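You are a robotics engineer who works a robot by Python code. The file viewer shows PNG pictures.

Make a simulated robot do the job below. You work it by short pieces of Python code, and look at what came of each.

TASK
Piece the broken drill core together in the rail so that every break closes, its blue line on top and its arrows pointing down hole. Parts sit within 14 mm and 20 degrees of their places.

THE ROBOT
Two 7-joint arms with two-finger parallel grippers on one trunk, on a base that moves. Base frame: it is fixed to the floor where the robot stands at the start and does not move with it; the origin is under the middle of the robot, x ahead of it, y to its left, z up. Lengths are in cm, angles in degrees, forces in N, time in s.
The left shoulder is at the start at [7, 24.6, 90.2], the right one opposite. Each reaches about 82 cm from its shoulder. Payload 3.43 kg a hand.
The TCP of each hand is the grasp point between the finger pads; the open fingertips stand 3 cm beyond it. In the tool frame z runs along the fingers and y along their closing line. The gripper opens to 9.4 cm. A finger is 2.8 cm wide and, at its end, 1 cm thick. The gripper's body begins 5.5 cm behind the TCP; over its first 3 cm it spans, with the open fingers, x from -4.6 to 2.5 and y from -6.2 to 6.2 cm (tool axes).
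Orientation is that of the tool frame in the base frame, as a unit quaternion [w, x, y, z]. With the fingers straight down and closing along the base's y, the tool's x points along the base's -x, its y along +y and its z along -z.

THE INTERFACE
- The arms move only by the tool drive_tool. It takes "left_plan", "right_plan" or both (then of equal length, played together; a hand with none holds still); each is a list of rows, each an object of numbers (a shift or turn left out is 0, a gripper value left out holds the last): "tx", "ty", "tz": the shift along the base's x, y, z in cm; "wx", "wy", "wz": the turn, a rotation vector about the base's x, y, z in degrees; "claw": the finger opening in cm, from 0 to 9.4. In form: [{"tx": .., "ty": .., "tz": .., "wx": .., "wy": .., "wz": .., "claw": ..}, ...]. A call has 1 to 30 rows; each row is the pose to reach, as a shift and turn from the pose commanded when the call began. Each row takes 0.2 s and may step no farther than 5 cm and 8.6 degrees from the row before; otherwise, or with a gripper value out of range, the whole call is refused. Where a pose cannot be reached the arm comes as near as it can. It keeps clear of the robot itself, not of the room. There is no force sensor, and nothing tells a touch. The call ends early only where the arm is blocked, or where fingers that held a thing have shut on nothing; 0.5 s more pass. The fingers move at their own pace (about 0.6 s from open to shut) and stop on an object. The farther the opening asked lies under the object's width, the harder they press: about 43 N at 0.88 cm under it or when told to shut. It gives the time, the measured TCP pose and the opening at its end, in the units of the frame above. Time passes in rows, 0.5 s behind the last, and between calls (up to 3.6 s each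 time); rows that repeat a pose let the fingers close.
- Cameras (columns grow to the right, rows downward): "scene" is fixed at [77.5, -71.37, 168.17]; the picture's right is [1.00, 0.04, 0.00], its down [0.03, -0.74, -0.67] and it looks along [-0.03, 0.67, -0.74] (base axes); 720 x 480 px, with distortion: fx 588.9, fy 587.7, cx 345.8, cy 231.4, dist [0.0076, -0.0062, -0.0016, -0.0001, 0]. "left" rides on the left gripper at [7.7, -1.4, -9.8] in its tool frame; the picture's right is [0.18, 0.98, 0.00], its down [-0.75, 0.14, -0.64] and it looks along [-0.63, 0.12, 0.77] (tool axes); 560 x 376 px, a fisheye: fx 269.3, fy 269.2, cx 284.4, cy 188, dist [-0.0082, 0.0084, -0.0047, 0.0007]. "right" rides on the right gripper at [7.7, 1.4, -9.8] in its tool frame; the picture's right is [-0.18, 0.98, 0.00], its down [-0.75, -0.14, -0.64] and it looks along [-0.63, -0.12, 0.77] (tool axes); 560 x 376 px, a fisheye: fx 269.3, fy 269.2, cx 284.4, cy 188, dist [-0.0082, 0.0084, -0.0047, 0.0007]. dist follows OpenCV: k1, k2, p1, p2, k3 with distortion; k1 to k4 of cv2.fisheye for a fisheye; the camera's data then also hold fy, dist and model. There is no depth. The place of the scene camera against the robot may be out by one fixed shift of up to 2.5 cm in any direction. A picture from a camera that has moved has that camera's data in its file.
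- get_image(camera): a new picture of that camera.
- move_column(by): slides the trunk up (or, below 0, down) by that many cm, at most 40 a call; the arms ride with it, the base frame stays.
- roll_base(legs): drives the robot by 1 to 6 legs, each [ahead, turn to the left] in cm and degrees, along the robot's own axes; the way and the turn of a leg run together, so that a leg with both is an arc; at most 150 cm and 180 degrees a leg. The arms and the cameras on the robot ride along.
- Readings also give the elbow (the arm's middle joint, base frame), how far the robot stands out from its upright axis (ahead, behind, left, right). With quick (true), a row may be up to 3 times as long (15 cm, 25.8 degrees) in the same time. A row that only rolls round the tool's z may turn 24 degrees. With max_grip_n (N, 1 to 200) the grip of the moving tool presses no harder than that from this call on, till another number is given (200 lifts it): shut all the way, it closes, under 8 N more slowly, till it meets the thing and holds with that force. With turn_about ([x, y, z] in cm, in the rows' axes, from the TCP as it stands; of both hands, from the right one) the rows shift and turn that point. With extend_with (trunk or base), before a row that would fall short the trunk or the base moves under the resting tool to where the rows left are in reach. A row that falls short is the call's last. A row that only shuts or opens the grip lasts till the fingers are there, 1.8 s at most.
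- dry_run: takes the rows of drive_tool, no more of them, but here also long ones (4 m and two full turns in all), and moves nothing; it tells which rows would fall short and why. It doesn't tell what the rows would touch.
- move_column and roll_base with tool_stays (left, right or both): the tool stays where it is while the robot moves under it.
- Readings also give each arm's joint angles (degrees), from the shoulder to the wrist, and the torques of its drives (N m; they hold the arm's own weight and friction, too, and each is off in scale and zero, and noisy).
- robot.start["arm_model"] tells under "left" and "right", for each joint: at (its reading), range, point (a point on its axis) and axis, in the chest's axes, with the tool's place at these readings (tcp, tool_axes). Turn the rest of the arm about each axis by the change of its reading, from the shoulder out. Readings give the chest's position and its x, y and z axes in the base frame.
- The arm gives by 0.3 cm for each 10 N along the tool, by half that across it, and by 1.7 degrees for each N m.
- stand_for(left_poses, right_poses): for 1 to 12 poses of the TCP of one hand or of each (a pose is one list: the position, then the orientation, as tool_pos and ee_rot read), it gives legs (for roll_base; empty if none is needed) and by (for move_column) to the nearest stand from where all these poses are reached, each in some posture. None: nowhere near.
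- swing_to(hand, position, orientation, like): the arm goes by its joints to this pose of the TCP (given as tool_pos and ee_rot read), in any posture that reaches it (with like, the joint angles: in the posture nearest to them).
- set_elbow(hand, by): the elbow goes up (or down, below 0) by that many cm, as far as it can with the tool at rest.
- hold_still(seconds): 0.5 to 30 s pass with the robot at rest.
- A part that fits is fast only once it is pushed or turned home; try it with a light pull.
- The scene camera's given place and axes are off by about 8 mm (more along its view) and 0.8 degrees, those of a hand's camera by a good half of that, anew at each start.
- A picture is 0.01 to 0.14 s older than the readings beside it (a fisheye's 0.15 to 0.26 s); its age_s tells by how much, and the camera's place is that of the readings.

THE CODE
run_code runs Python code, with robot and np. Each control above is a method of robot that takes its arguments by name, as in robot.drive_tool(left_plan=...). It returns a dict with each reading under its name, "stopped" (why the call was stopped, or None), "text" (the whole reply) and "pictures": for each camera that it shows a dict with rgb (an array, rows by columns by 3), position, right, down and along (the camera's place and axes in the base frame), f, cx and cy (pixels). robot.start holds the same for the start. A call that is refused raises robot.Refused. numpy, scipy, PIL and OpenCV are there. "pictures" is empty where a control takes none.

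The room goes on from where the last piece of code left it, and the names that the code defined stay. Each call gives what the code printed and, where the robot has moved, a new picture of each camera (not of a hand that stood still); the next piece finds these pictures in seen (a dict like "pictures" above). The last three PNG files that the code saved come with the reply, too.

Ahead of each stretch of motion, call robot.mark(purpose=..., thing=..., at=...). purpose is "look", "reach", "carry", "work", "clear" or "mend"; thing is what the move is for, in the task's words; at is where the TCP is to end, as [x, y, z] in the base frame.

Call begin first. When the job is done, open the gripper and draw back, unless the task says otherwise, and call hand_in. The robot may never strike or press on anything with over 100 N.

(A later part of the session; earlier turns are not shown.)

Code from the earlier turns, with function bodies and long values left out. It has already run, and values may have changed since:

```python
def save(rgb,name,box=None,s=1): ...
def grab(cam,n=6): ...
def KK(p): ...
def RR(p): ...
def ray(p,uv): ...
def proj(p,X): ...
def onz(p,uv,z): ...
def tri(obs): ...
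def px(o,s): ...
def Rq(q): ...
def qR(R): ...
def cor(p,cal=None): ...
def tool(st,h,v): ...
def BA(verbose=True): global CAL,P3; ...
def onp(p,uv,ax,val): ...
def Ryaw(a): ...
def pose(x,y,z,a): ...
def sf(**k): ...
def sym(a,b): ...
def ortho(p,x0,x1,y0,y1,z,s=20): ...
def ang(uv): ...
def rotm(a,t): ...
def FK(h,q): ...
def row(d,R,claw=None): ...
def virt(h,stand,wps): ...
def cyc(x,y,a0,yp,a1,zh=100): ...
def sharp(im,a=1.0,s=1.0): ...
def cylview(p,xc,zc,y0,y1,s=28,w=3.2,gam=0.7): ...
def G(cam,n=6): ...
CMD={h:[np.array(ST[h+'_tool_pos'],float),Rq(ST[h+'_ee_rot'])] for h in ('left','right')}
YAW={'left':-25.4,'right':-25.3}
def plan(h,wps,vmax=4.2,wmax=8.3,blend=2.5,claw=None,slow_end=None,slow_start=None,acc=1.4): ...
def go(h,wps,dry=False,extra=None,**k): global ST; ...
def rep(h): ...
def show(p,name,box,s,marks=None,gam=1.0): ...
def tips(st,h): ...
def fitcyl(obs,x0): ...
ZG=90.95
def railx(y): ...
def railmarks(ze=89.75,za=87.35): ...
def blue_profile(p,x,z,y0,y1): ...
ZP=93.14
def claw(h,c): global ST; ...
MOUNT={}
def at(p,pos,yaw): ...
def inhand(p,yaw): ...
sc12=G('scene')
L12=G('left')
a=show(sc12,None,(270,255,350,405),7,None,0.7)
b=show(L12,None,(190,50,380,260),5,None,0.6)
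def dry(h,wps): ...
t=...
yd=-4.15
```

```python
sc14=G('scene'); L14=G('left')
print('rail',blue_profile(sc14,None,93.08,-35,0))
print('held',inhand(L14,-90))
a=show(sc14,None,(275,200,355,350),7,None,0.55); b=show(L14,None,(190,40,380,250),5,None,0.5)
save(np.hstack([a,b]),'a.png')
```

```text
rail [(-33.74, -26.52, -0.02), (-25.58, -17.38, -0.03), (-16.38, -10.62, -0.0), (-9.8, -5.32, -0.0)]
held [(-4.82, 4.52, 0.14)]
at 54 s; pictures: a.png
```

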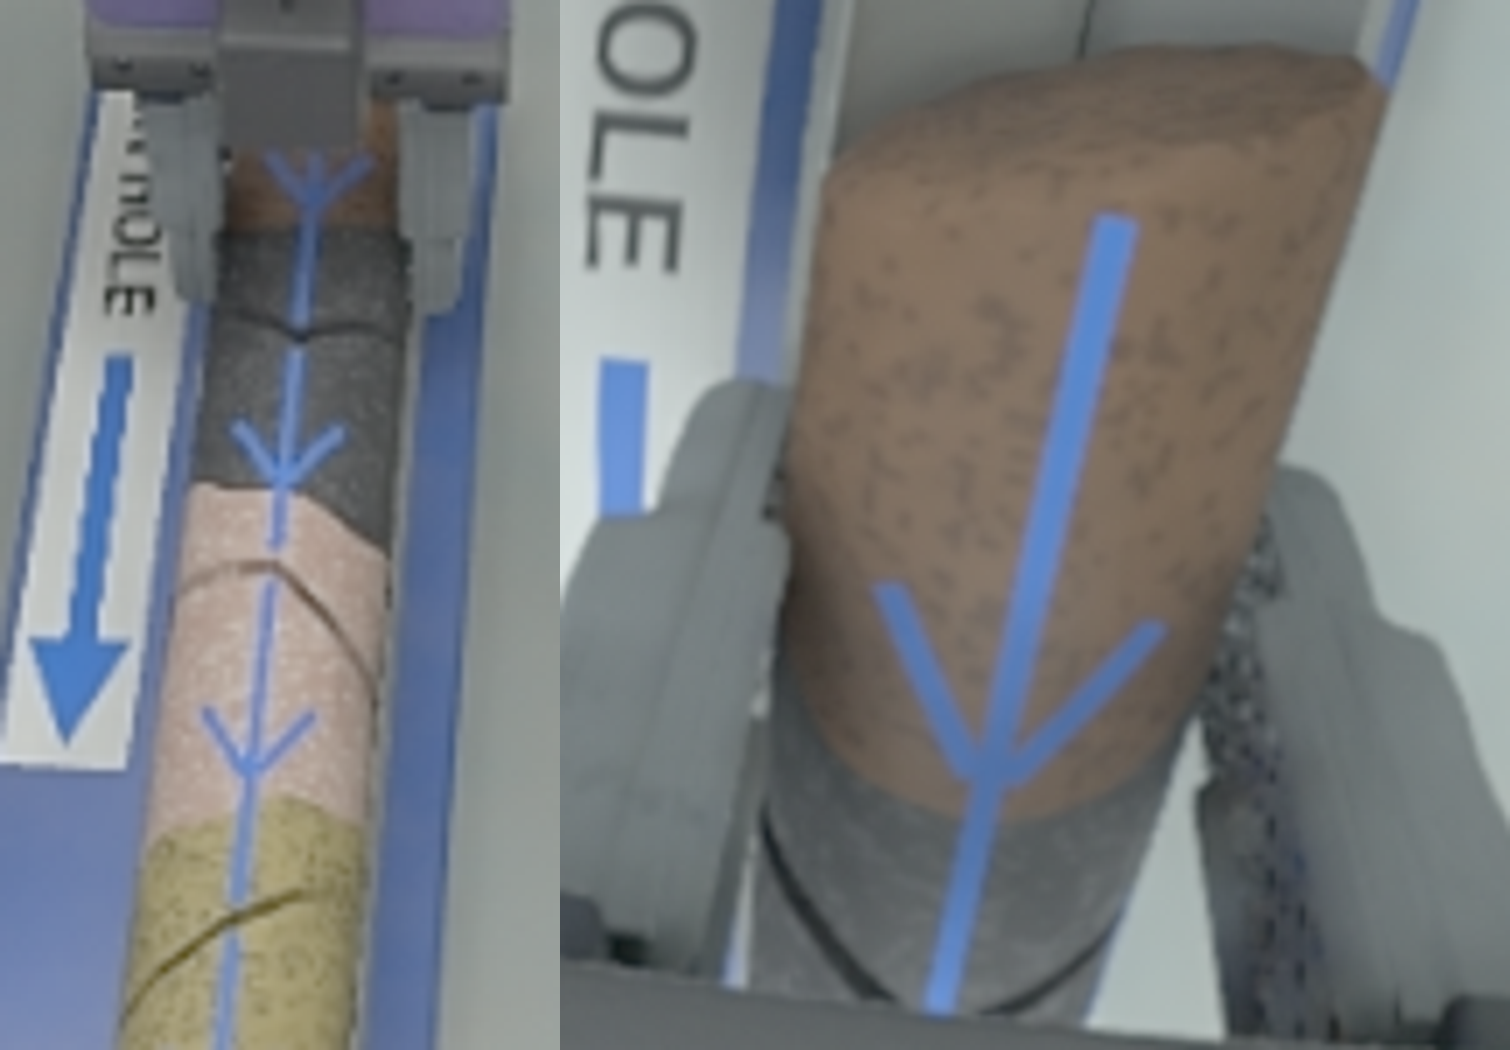

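```python
robot.mark(purpose='work',thing='brown and black core piece',at=[69.75,-5.8,ZP])
go('left',[(69.75,-5.8,ZP,-90)],vmax=0.3,acc=0.4)
sc15=G('scene'); L15=G('left')
print('rail',blue_profile(sc15,None,93.08,-35,0))
a=show(sc15,None,(275,200,355,350),7,None,0.55); b=show(L15,None,(190,40,380,250),5,None,0.5)
save(np.hstack([a,b]),'a.png')
```

```text
t 54.3 left pos [69.8, -5.58, 93.19] err [0.05 0.22 0.05] rot err [ 0.08 -0.08  0.08] gap 4.69 
  q [142.8, 16.0, 42.0, 139.7, -53.1, -45.3, 36.0] tau [9.74, 1.96, 7.11, -6.09, -0.54, 0.52, 0.12] elbow [76.53, 15.51, 137.39] chest [39.79, -1.25, 116.0]
rail [(-33.74, -26.52, -0.02), (-25.58, -17.4, -0.03), (-16.44, -10.74, -0.01), (-9.98, -5.5, -0.02)]
at 54 s; pictures: scene, a.png
```

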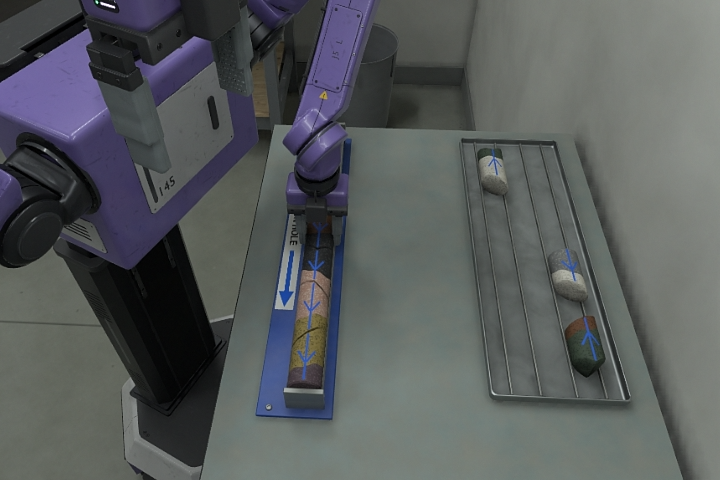

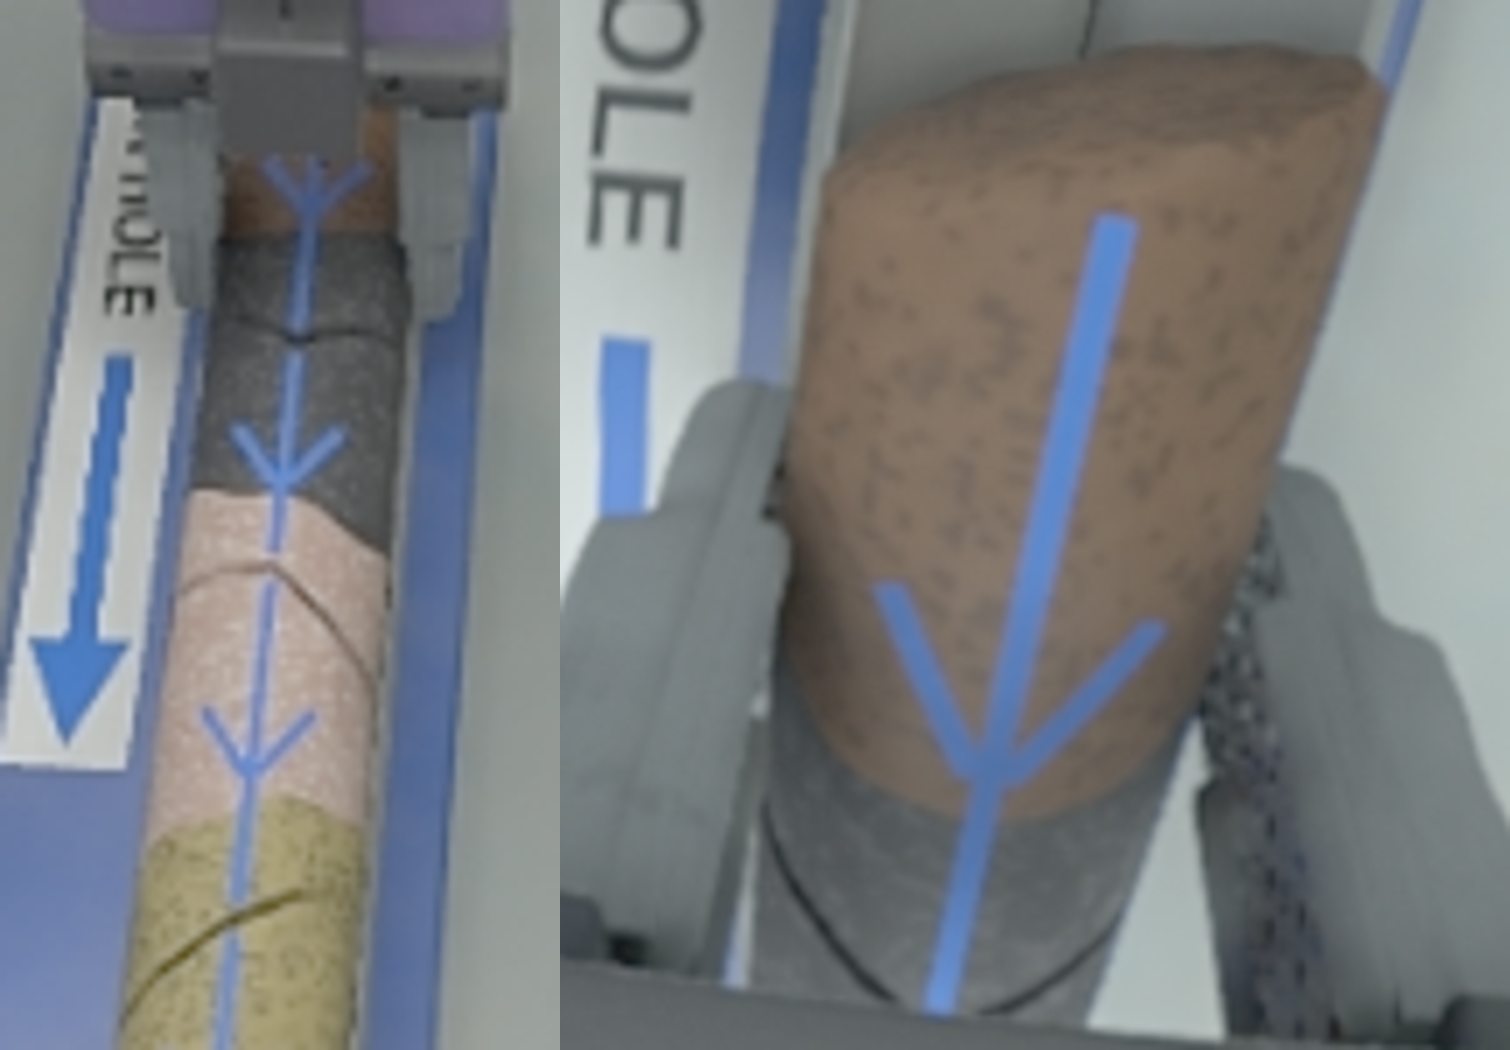

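```python
robot.mark(purpose='clear',thing='brown and black core piece',at=[83,17,110])
claw('left',7.2)
go('left',[(69.75,-5.8,101,-90),(84,0,106,-90),(84,16,110,-90)],blend=5)
robot.mark(purpose='reach',thing='green and brown core piece',at=[111.13,-23.7,ZG])
ST=robot.roll_base(legs=[[0,46]]); print(ST['text'])
```

```text
t 55.1 left pos [69.7, -5.86, 93.17] err [-0.05 -0.06  0.03] rot err [ 0.08 -0.08  0.08] gap 7.18 
  q [142.7, 15.8, 42.2, 139.5, -53.0, -45.3, 36.1] tau [7.95, 1.54, 5.01, -4.08, -0.41, -0.14, 0.02] elbow [76.15, 15.59, 137.49] chest [39.7, -1.32, 116.16]
t 58.2 left pos [83.79, 16.01, 109.89] err [-0.21  0.01 -0.11] rot err [ 0.  0. -0.] gap 7.18 
  q [154.2, 94.8, 53.3, 133.8, -13.4, -147.8, 39.4] tau [4.55, -8.47, 7.7, -3.33, -0.41, -0.18, 0.05] elbow [70.19, 43.41, 115.48] chest [39.69, -1.32, 116.17]
t: 60.9
left_tool_pos: [57.9, 42.48, 109.91]
left_ee_rot: [0.0, 0.374, 0.928, 0.0]
left_finger_gap: 7.18
left_joint angles: [154.2, 94.8, 53.3, 133.8, -13.2, -148.0, 39.6]
left_joint torques: [4.99, -9.31, 7.59, -3.61, -0.45, -0.1, 0.08]
left_elbow: [28.73, 52.02, 115.52]
right_tool_pos: [81.69, -7.81, 140.79]
right_ee_rot: [0.0, -0.181, 0.983, 0.001]
right_finger_gap: 9.4
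right_joint angles: [169.8, 29.2, 51.1, 75.3, 44.4, -164.0, 111.4]
right_joint torques: [9.1, -2.03, 2.87, -5.56, 0.05, -0.21, -0.09]
right_elbow: [65.42, -30.86, 141.65]
trunk travel left (down, up): [-74.1, 9.9]
robot x, y, heading: [39.81, -0.84, 20.7]
stands out: [42.6, 27.2, 60.5, 44.8]
chest position: [39.75, -1.33, 116.17]
chest axes: [[0.9356, 0.3531, -0.0001], [-0.3531, 0.9356, 0.0003], [0.0002, -0.0002, 1.0]]
at 61 s; pictures: scene, right, left
```

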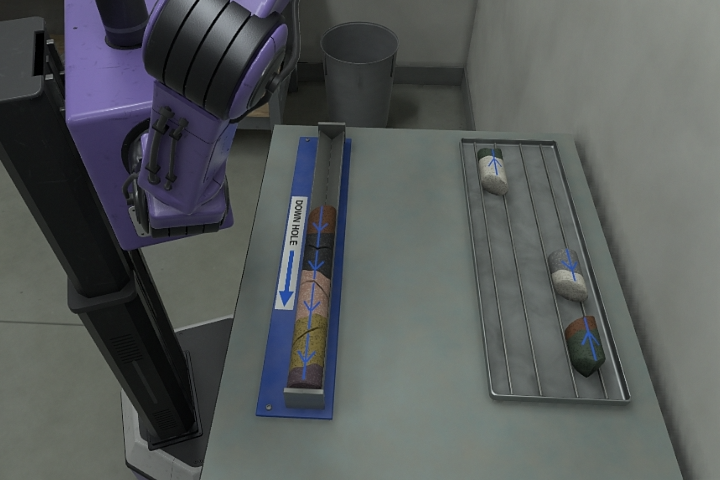

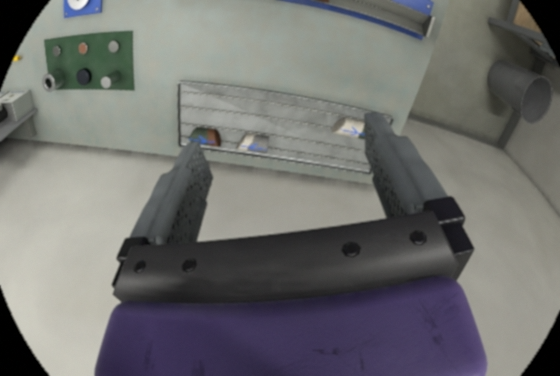

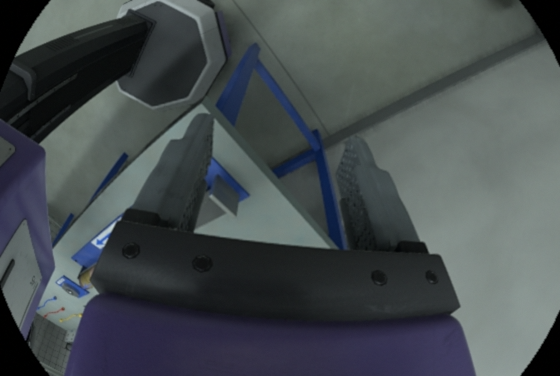

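```python
sc16=G('scene'); R16=G('right'); ST16=ST
print('rail',blue_profile(sc16,None,93.08,-35,24))
print('tray',blue_profile(sc16,101.66,90.96,-30,24),blue_profile(sc16,111.1,90.96,-30,24))
for hh in ('left','right'): CMD[hh]=[np.array(ST[hh+'_tool_pos'],float),Rq(ST[hh+'_ee_rot'])]
YAW={'left':-44,'right':20.8}
CMD['right'][0]=(CMD['right'][0]+R16['position']-CMD['right'][1].apply(MOUNT['right'][0]))/2
t=dry('right',[(111.13,-23.7,98.5,-90),(111.13,-23.7,ZG,-90),(111.13,-23.7,99,-90),(90,-10,100,0),(69.72,4.5,101.5,90),(69.72,4.5,97,90),(69.72,4.5,ZP,90),(69.72,3,ZP,90)]); print(t)
if t=='every row is in reach':
    go('right',[(111.13,-23.7,102,-90),(111.13,-23.7,97,-90)],claw=(9.4,7.2,0.3),blend=4)
```

```text
rail [(-33.72, -26.52, -0.02), (-25.56, -17.4, -0.03), (-16.42, -10.74, -0.01), (-10.06, -0.92, -0.02)]
tray [(11.14, 18.48, -0.07)] [(-27.48, -20.32, -0.0), (-13.16, -6.58, -0.03)]
every row is in reach
t 64.8 right pos [110.86, -23.67, 97.16] err [-0.27  0.03  0.16] rot err [-0.16 -0.   -0.  ] gap 7.2 
  q [117.0, 50.5, 43.2, 65.0, -36.9, -90.0, 141.2] tau [17.23, -4.16, 5.72, -3.86, -0.01, -0.14, -0.1] elbow [79.86, -34.83, 123.38] chest [39.79, -1.2, 116.11]
at 65 s; pictures: scene, right
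```

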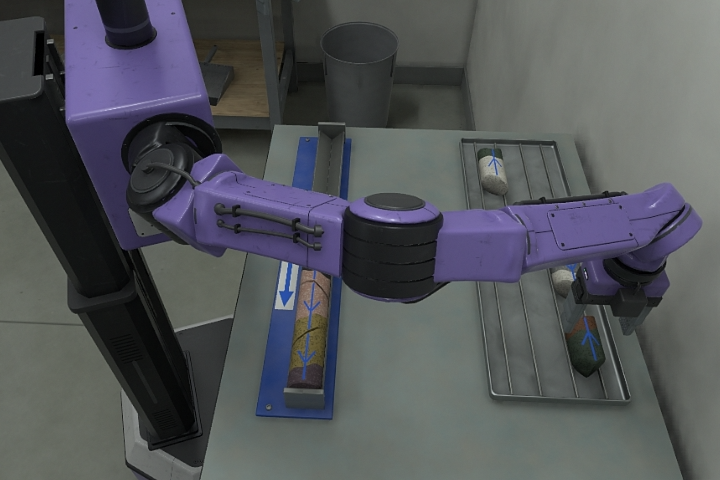

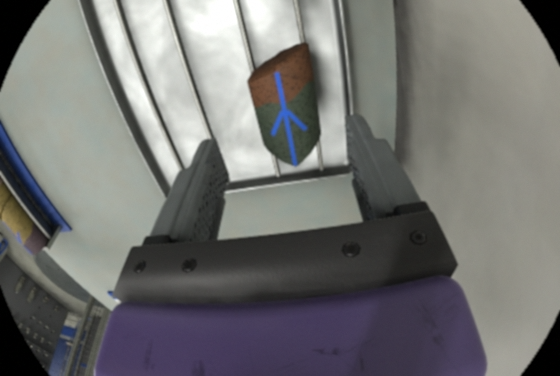

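```python
sc17=G('scene'); R17=G('right'); ST17=ST
print(R17['position']-CMD['right'][1].apply(MOUNT['right'][0]))
R17c=at(R17,CMD['right'][0],-90)
print(blue_profile(R17c,111.13,90.96,-30,-17))
_=show(R17c,'a.png',(130,0,430,260),4,[P3['G0'],P3['G1']]+tips(ST,'right'),0.7)
_=show(sc17,'b.png',(540,250,680,390),7,[P3['G0'],P3['G1']]+tips(ST,'right'),0.7)
```

```text
[110.81 -23.73  97.22]
[(-27.32, -20.18, 0.16)]
at 65 s; pictures: a.png, b.png
```

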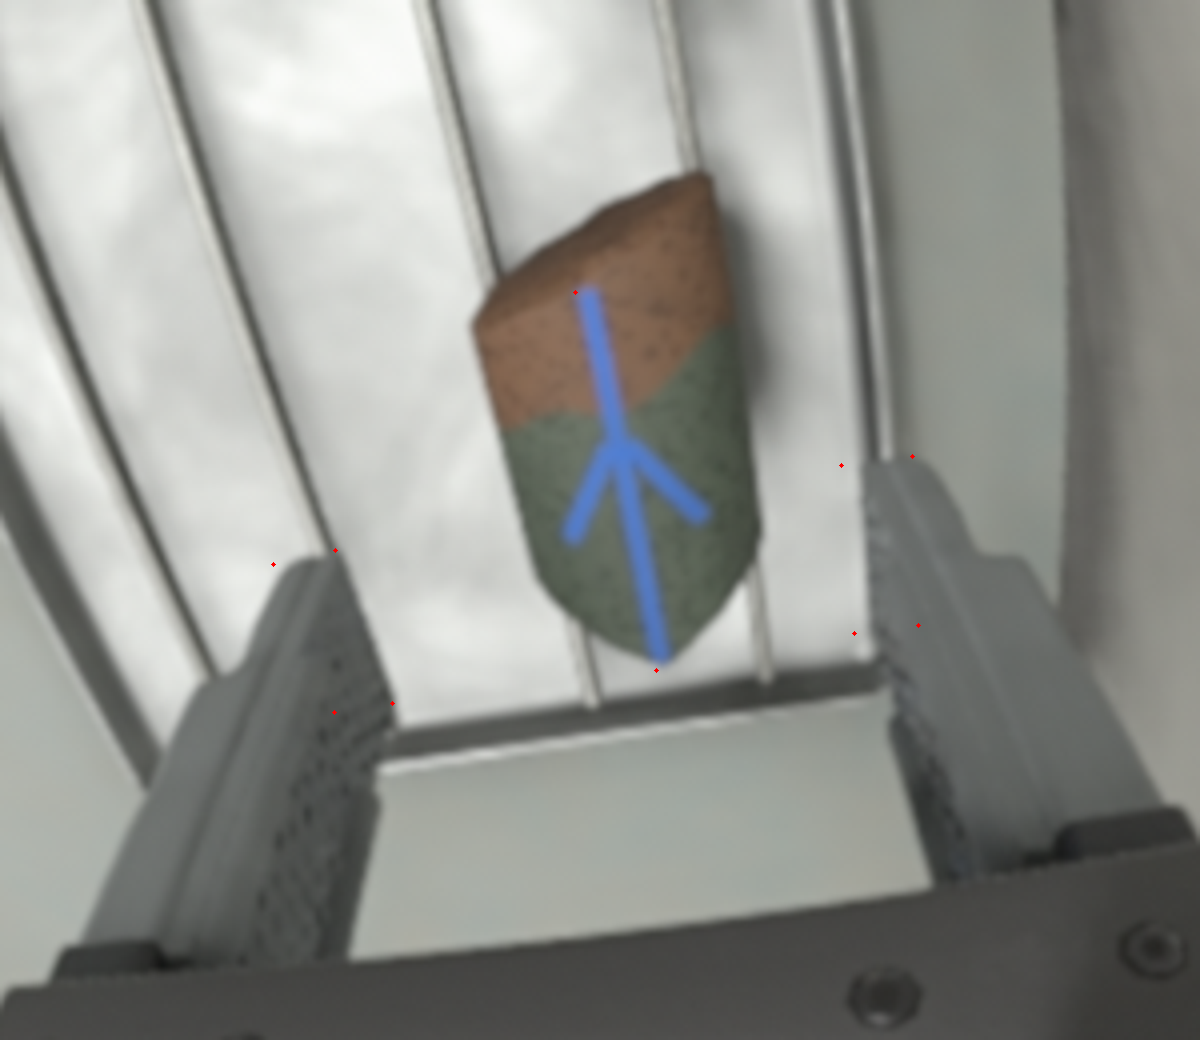

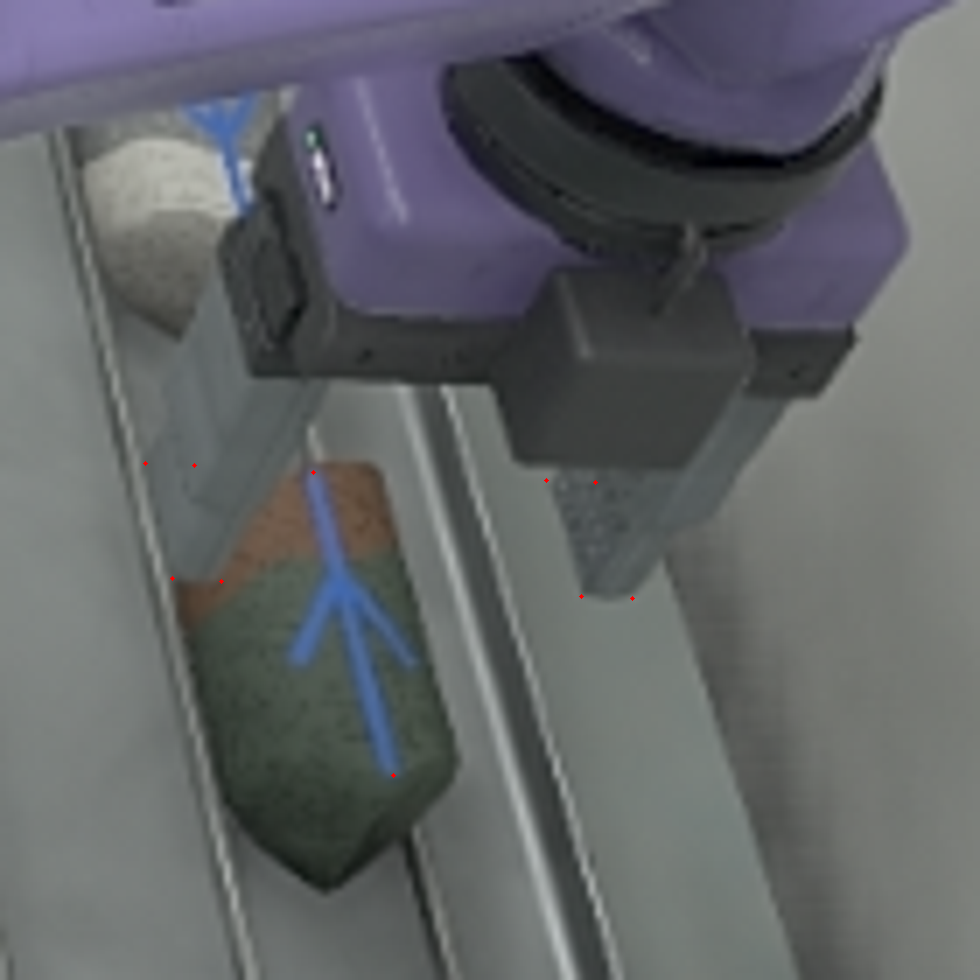

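```python
CMD['right'][0]=np.array([110.88,-23.7,97.15])
go('right',[(111.13,-23.6,ZG,-90)],vmax=2.5,acc=0.8,extra=[7.2,3.9])
sc18=G('scene'); R18=G('right')
print(R18['position']-CMD['right'][1].apply(MOUNT['right'][0]))
print('held',inhand(R18,-90),blue_profile(sc18,111.1,90.96,-30,-17))
_=show(sc18,'b.png',(540,260,660,390),7,[P3['G0'],P3['G1']]+tips(ST,'right'),0.7)
```

```text
t 67.2 right pos [111.15, -23.63, 90.79] err [ 0.02 -0.03 -0.16] rot err [-0.24 -0.08 -0.16] gap 4.67 
  q [108.4, 48.9, 44.0, 62.1, -39.7, -81.6, 137.4] tau [17.67, -3.01, 5.51, -3.94, 0.0, 0.0, -0.01] elbow [81.05, -33.97, 120.49] chest [39.75, -1.2, 116.1]
[111.18 -23.72  90.88]
held [(-4.1, 3.2, -0.13)] [(-27.46, -22.52, 0.14), (-19.06, -17.02, 0.21)]
at 67 s; pictures: scene, right, b.png
```

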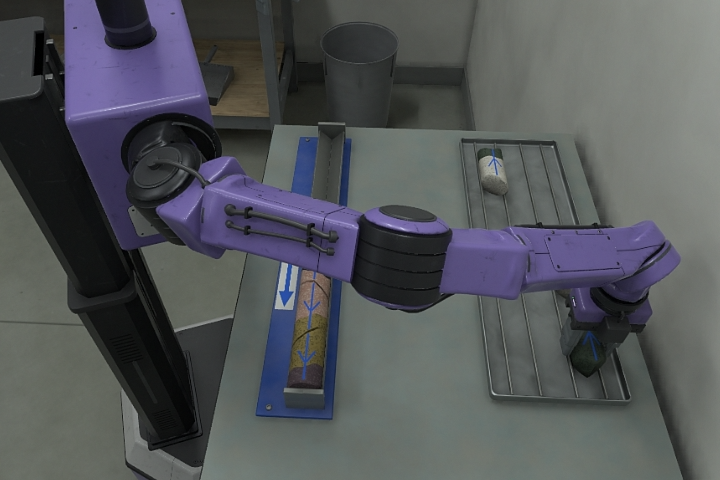

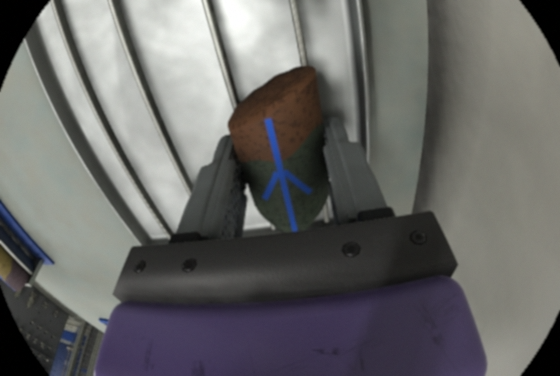

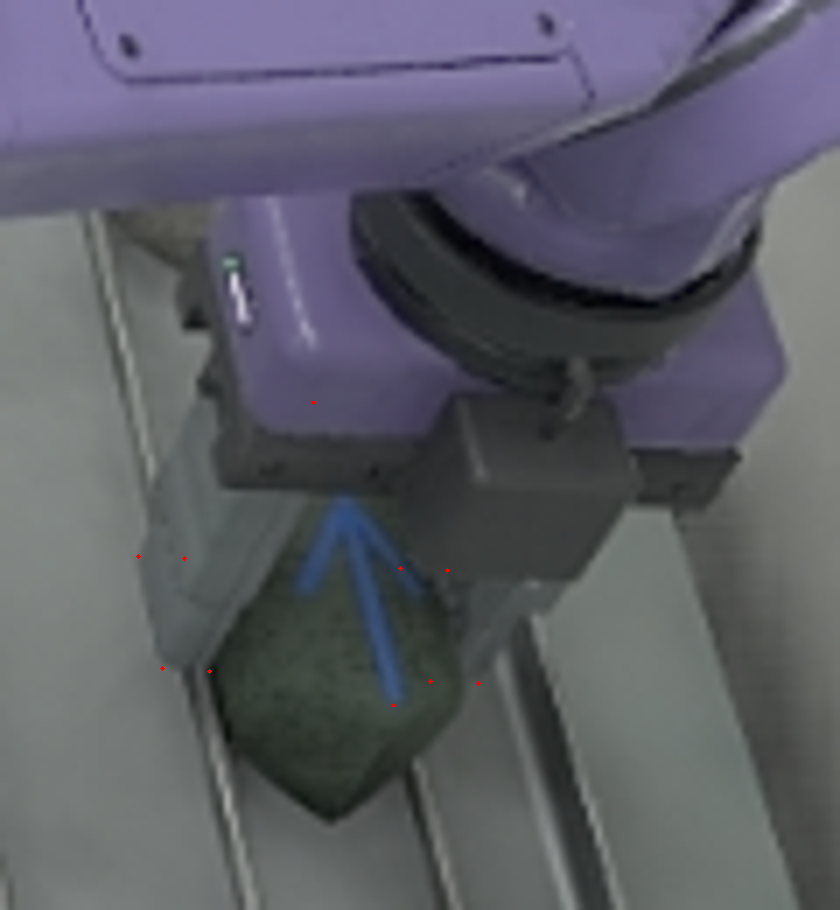

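```python
robot.mark(purpose='carry',thing='green and brown core piece',at=[69.72,3.0,ZP])
go('right',[(111.13,-23.6,99,-90),(69.72,4.6,101,90),(69.72,4.6,98.3,90)],blend=3,acc=1.6,wmax=8.5)
R19=G('right'); print('held',inhand(R19,-90))
e=np.array(ST['right_tool_pos'])-CMD['right'][0]
if np.abs(e).max()<0.35 and abs(ST['right_finger_gap']-4.68)<0.1:
    go('right',[(69.72,4.6,ZP+0.5,90),(69.72,4.6,ZP,90),(69.72,3.0,ZP,90)],slow_end=(3,0.6),acc=1.1)
```

```text
t 72.9 right pos [69.68, 4.38, 98.2] err [-0.04 -0.22 -0.1 ] rot err [-0.   -0.16  0.  ] gap 4.67 
  q [112.5, 32.6, 74.4, 133.9, -52.1, -89.2, 54.1] tau [13.01, 0.11, 6.96, -2.48, 0.13, -0.31, -0.03] elbow [82.17, -25.67, 125.27] chest [39.68, -1.29, 116.01]
held [(-4.14, 3.18, -0.13), (6.16, 6.98, 0.41)]
t 75.1 right pos [69.88, 3.24, 93.1] err [ 0.16  0.24 -0.04] rot err [ 0.24  0.08 -0.08] gap 4.67 
  q [106.8, 33.9, 68.6, 135.7, -63.9, -85.0, 54.3] tau [12.29, 1.68, 4.91, -1.0, -0.17, -1.13, -0.13] elbow [82.93, -26.21, 122.3] chest [39.67, -1.11, 116.09]
at 75 s; pictures: scene, right
```

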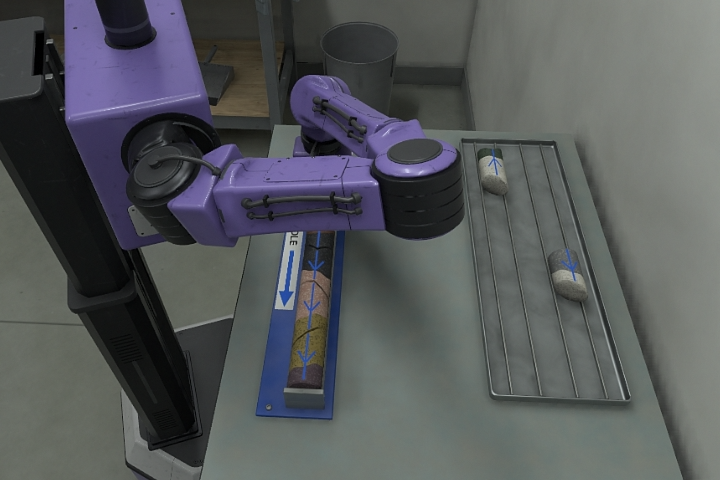

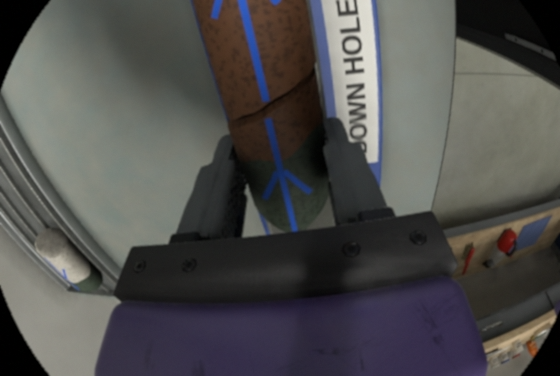

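```python
sc20=G('scene'); R20=G('right')
print('rail',blue_profile(sc20,None,93.08,-35,8))
print('held',inhand(R20,90))
_=show(R20,'a.png',(170,0,400,250),4,None,0.6)
```

```text
rail [(-33.72, -26.52, -0.02), (-25.56, -17.4, -0.03), (-16.42, -10.72, -0.01), (-10.08, -6.2, -0.03), (2.94, 7.98, 0.02)]
held [(-7.0, -4.04, 0.04), (-3.16, 4.12, 0.13)]
at 75 s; pictures: a.png
```

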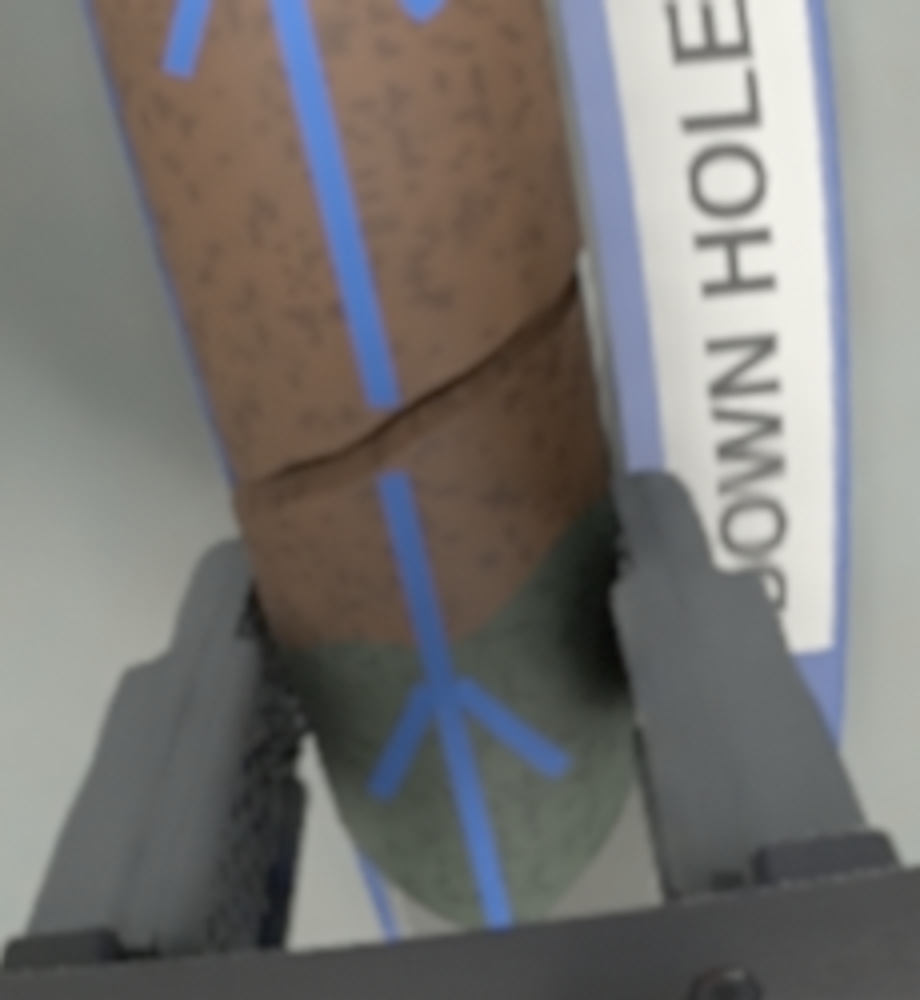

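```python
t=dry('right',[(69.72,3,99,90),(101.65,15,98,90),(101.65,15,ZG,90),(101.65,15,99,90),(85.7,14,100,180),(69.7,12.8,101,270),(69.7,12.8,ZP,270),(69.7,11.2,ZP,270),(69.7,11.2,99,270)]); print(t)
if t=='every row is in reach':
    robot.mark(purpose='clear',thing='green and brown core piece',at=[69.72,3.0,ZP])
    claw('right',7.2)
    R21=G('right'); print('released',inhand(R21,90))
    _=show(R21,'a.png',(170,0,400,250),3,None,0.6)
    robot.mark(purpose='reach',thing='white and green core piece',at=[101.63,15,ZG])
    go('right',[(69.72,3,99,90),(101.63,15,98,90),(101.63,15,ZG+0.05,90)],blend=3,slow_end=(3,1.5),extra=[7.2,3.9])
    sc22=G('scene'); R22=G('right')
    print(R22['position']-CMD['right'][1].apply(MOUNT['right'][0]))
    print('held',inhand(R22,90),blue_profile(sc22,101.65,90.96,9,20))
    print('rail',blue_profile(sc22,None,93.08,-35,24))
```

```text
every row is in reach
t 75.8 right pos [70.03, 3.0, 93.01] err [ 0.31  0.   -0.13] rot err [ 0.24  0.08 -0.16] gap 7.17 
  q [106.7, 34.2, 68.4, 135.6, -64.1, -85.0, 54.0] tau [12.28, -0.28, 6.04, -0.88, 0.08, -0.26, -0.02] elbow [82.93, -26.29, 122.57] chest [39.74, -1.17, 116.13]
released [(-7.0, -3.74, -0.21), (-2.88, 4.12, -0.37)]
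t 80.4 right pos [101.71, 14.95, 90.8] err [ 0.08 -0.05 -0.2 ] rot err [ 0.32  0.16 -0.16] gap 4.68 
  q [89.9, 6.2, 75.8, 45.5, -51.0, -95.5, -2.1] tau [21.79, -0.35, 5.75, -2.41, -0.12, -0.16, -0.1] elbow [82.26, -12.04, 115.19] chest [39.78, -1.21, 116.11]
[101.64  15.    90.8 ]
held [(-3.9, 3.68, 0.15)] [(11.36, 18.5, 0.12)]
rail [(-33.74, -26.5, -0.02), (-25.58, -17.38, -0.03), (-16.42, -10.74, -0.01), (-10.06, -0.82, -0.02), (8.92, 17.98, -0.0)]
at 80 s; pictures: scene, right, a.png
```

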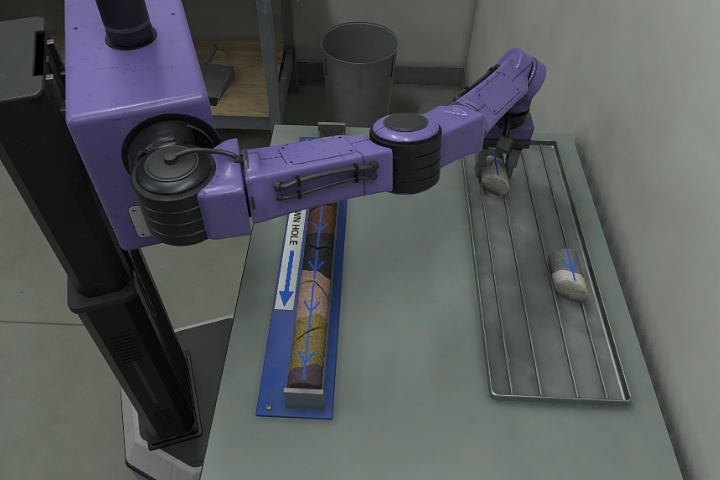

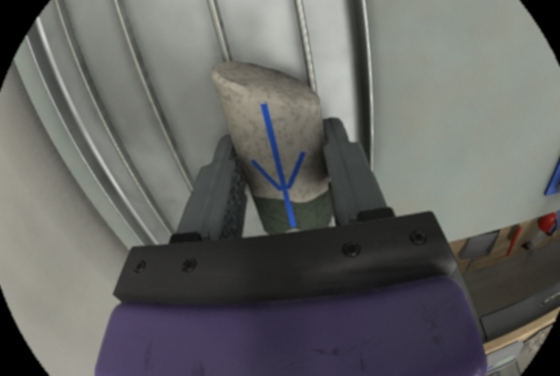

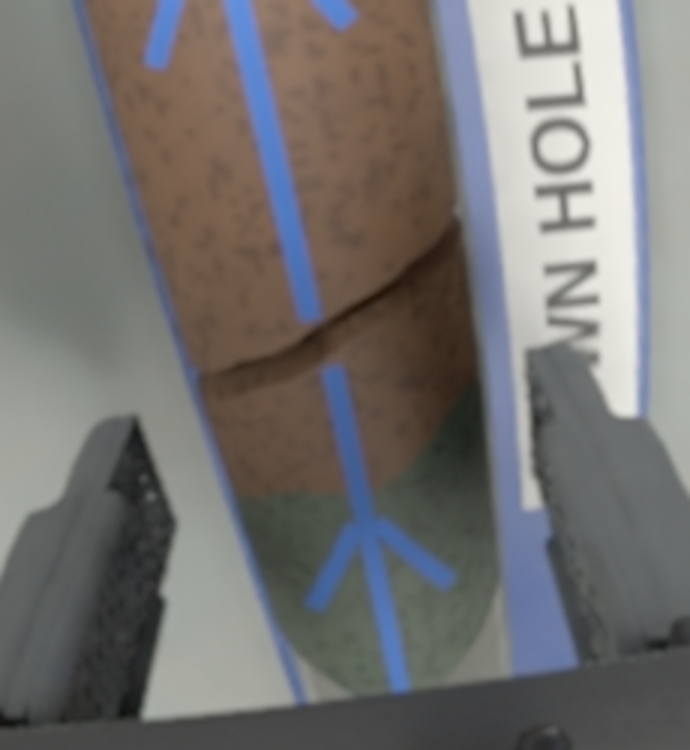

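```python
robot.mark(purpose='carry',thing='white and green core piece',at=[69.68,11.1,ZP])
go('right',[(101.63,15,99,90),(69.6,13,101,270),(69.6,13,98.4,270)],blend=3,acc=1.6,wmax=8.5)
```

```text
t 86.3 right pos [69.67, 13.06, 98.41] err [0.07 0.06 0.01] rot err [ 0.08 -0.08 -0.24] gap 4.68 
  q [79.2, 16.7, 100.4, 116.9, -51.6, -126.1, -105.8] tau [14.94, -0.87, 8.85, 0.57, 0.07, -0.2, -0.04] elbow [83.44, -17.06, 111.14] chest [39.68, -1.24, 116.21]
at 86 s; pictures: scene, right
```

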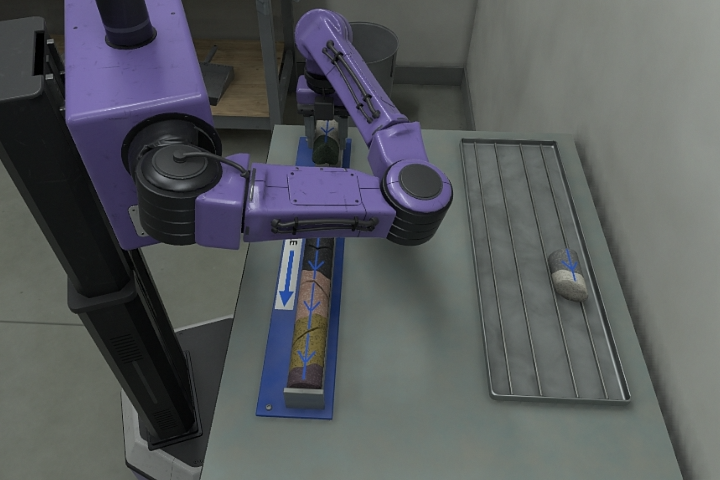

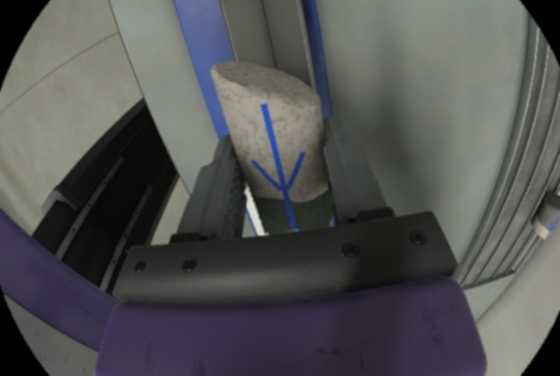

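```python
sc23=G('scene'); R23=G('right'); L23=G('left')
print(R23['position']-CMD['right'][1].apply(MOUNT['right'][0]))
print('held',inhand(R23,90))
R23c=at(R23,CMD['right'][0],270)
_=show(R23c,'a.png',(130,0,430,260),4,railmarks()+[P3[k] for k in ('screwF','labF0','labF1','plF0','endF0','endF1')],0.7)
_=show(L23,'b.png',(150,110,360,260),4,None,0.7)
```

```text
[69.72 13.02 98.39]
held [(-3.92, 4.14, 0.15)]
at 86 s; pictures: a.png, b.png
```

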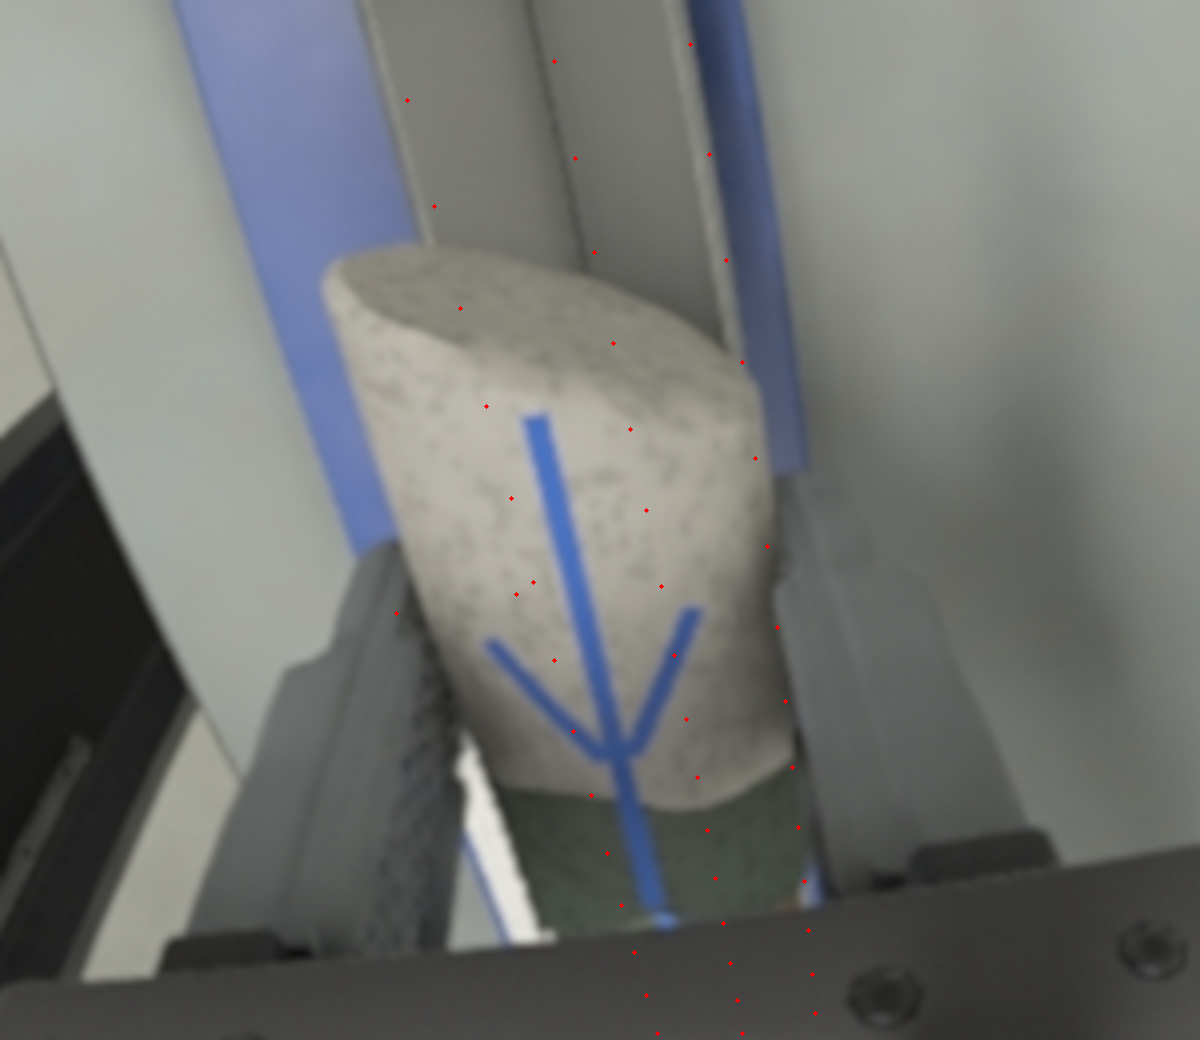

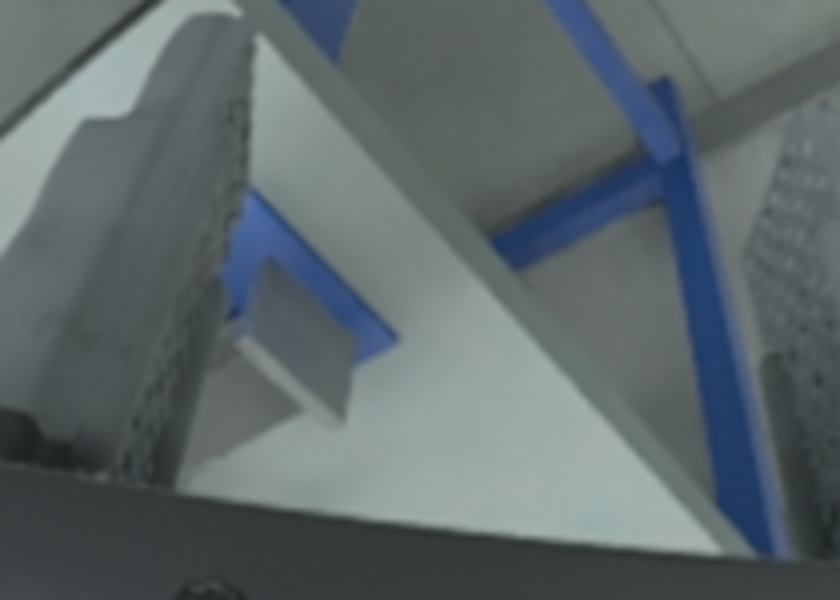

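```python
go('right',[(69.58,12.9,ZP+0.5,270),(69.58,12.9,93.05,270),(69.58,11.1,93.05,270)],slow_end=(3,0.6),acc=1.1)
```

```text
t 88.6 right pos [69.82, 11.11, 93.08] err [0.24 0.01 0.03] rot err [ 0.    0.16 -0.49] gap 4.68 
  q [70.8, 20.8, 97.7, 120.2, -62.3, -123.5, -109.1] tau [14.26, -1.05, 7.99, 1.77, -0.04, -0.41, -0.13] elbow [82.91, -19.64, 107.8] chest [39.71, -1.27, 116.24]
at 89 s; pictures: scene, right
```

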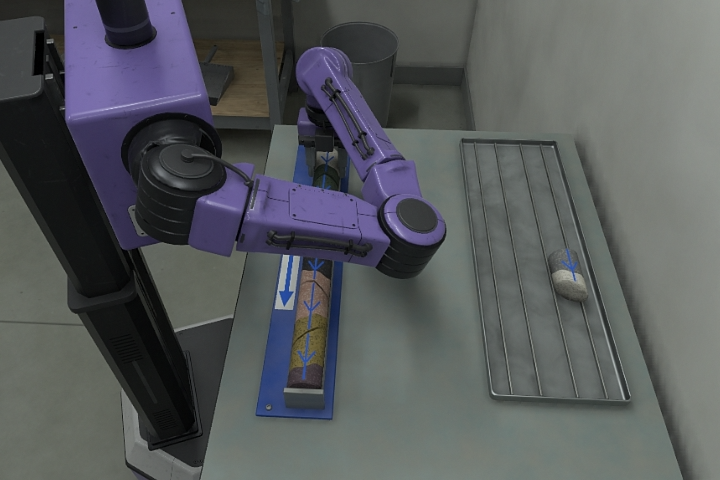

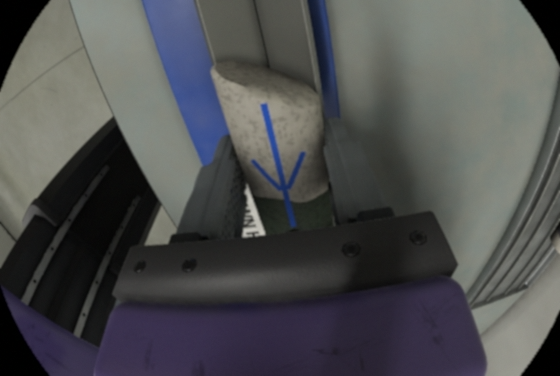

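```python
sc24=G('scene'); R24=G('right')
print(R24['position']-CMD['right'][1].apply(MOUNT['right'][0]))
print('held',inhand(R24,270))
print('rail',blue_profile(sc24,None,93.08,-35,24))
_=show(R24,'a.png',(130,0,430,260),4,railmarks()+[P3[k] for k in ('screwF','labF0','labF1','plF0','endF0','endF1')],0.7)
```

```text
[69.89 11.06 93.17]
held [(-3.64, 3.92, -0.16)]
rail [(-33.74, -26.5, -0.02), (-25.58, -17.4, -0.03), (-16.42, -12.1, -0.01), (-6.84, 7.28, 0.0), (8.56, 9.68, 0.03), (10.64, 11.7, -0.03), (12.1, 13.12, 0.01), (21.0, 23.98, 0.58)]
at 89 s; pictures: a.png
```

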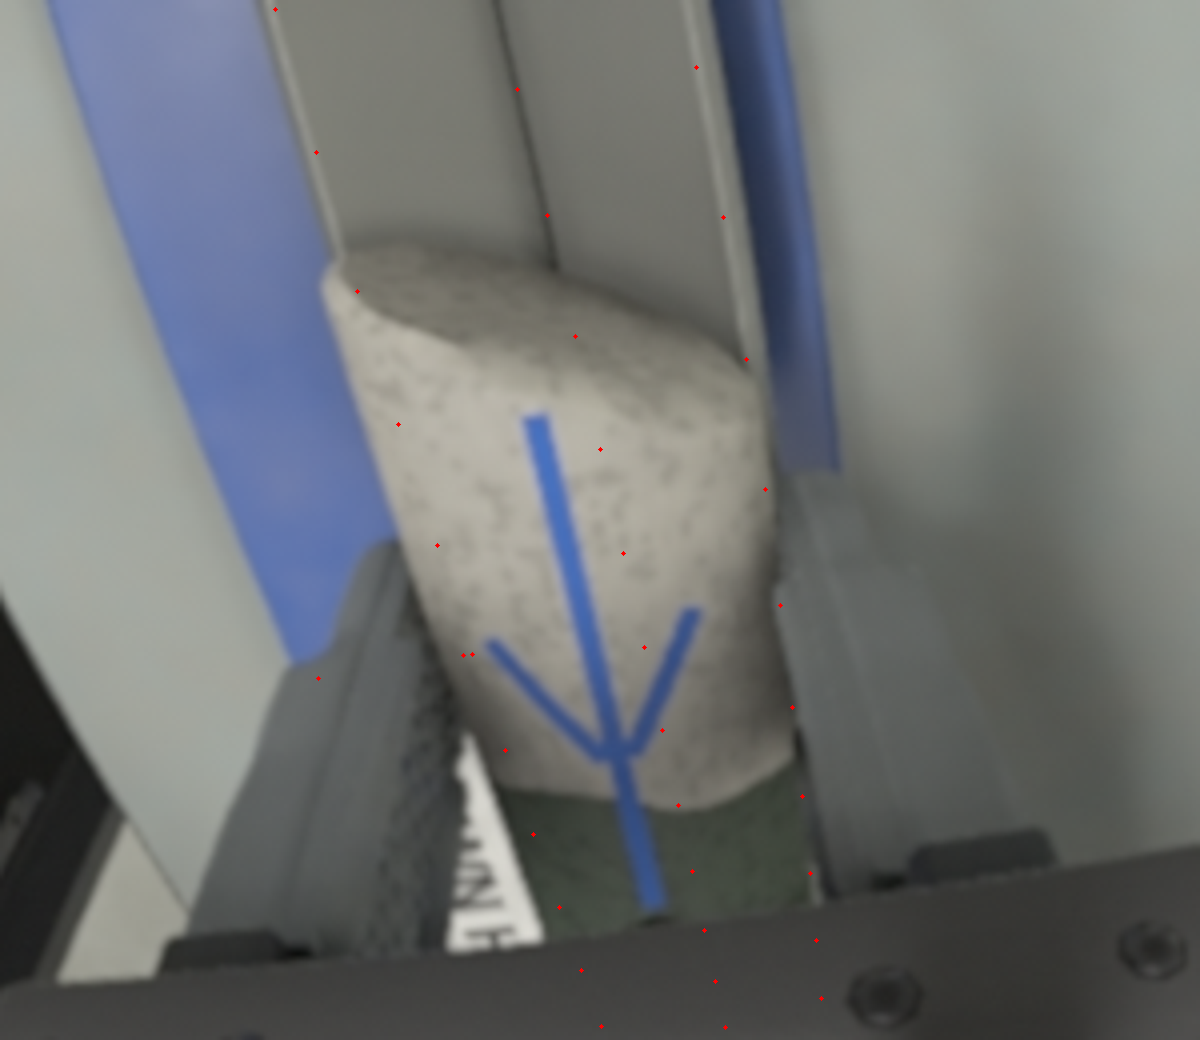

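```python
a=show(sc24,None,(295,115,360,200),11,tips(ST,'right'),0.5); b=show(sc23,None,(295,115,360,200),11,None,0.5)
save(np.hstack([a,b]),'a.png')
_=show(R24,'b.png',(240,180,350,245),10,None,0.4)
print(ST['right_tool_pos'])
```

```text
[69.82, 11.11, 93.08]
at 89 s; pictures: a.png, b.png
```

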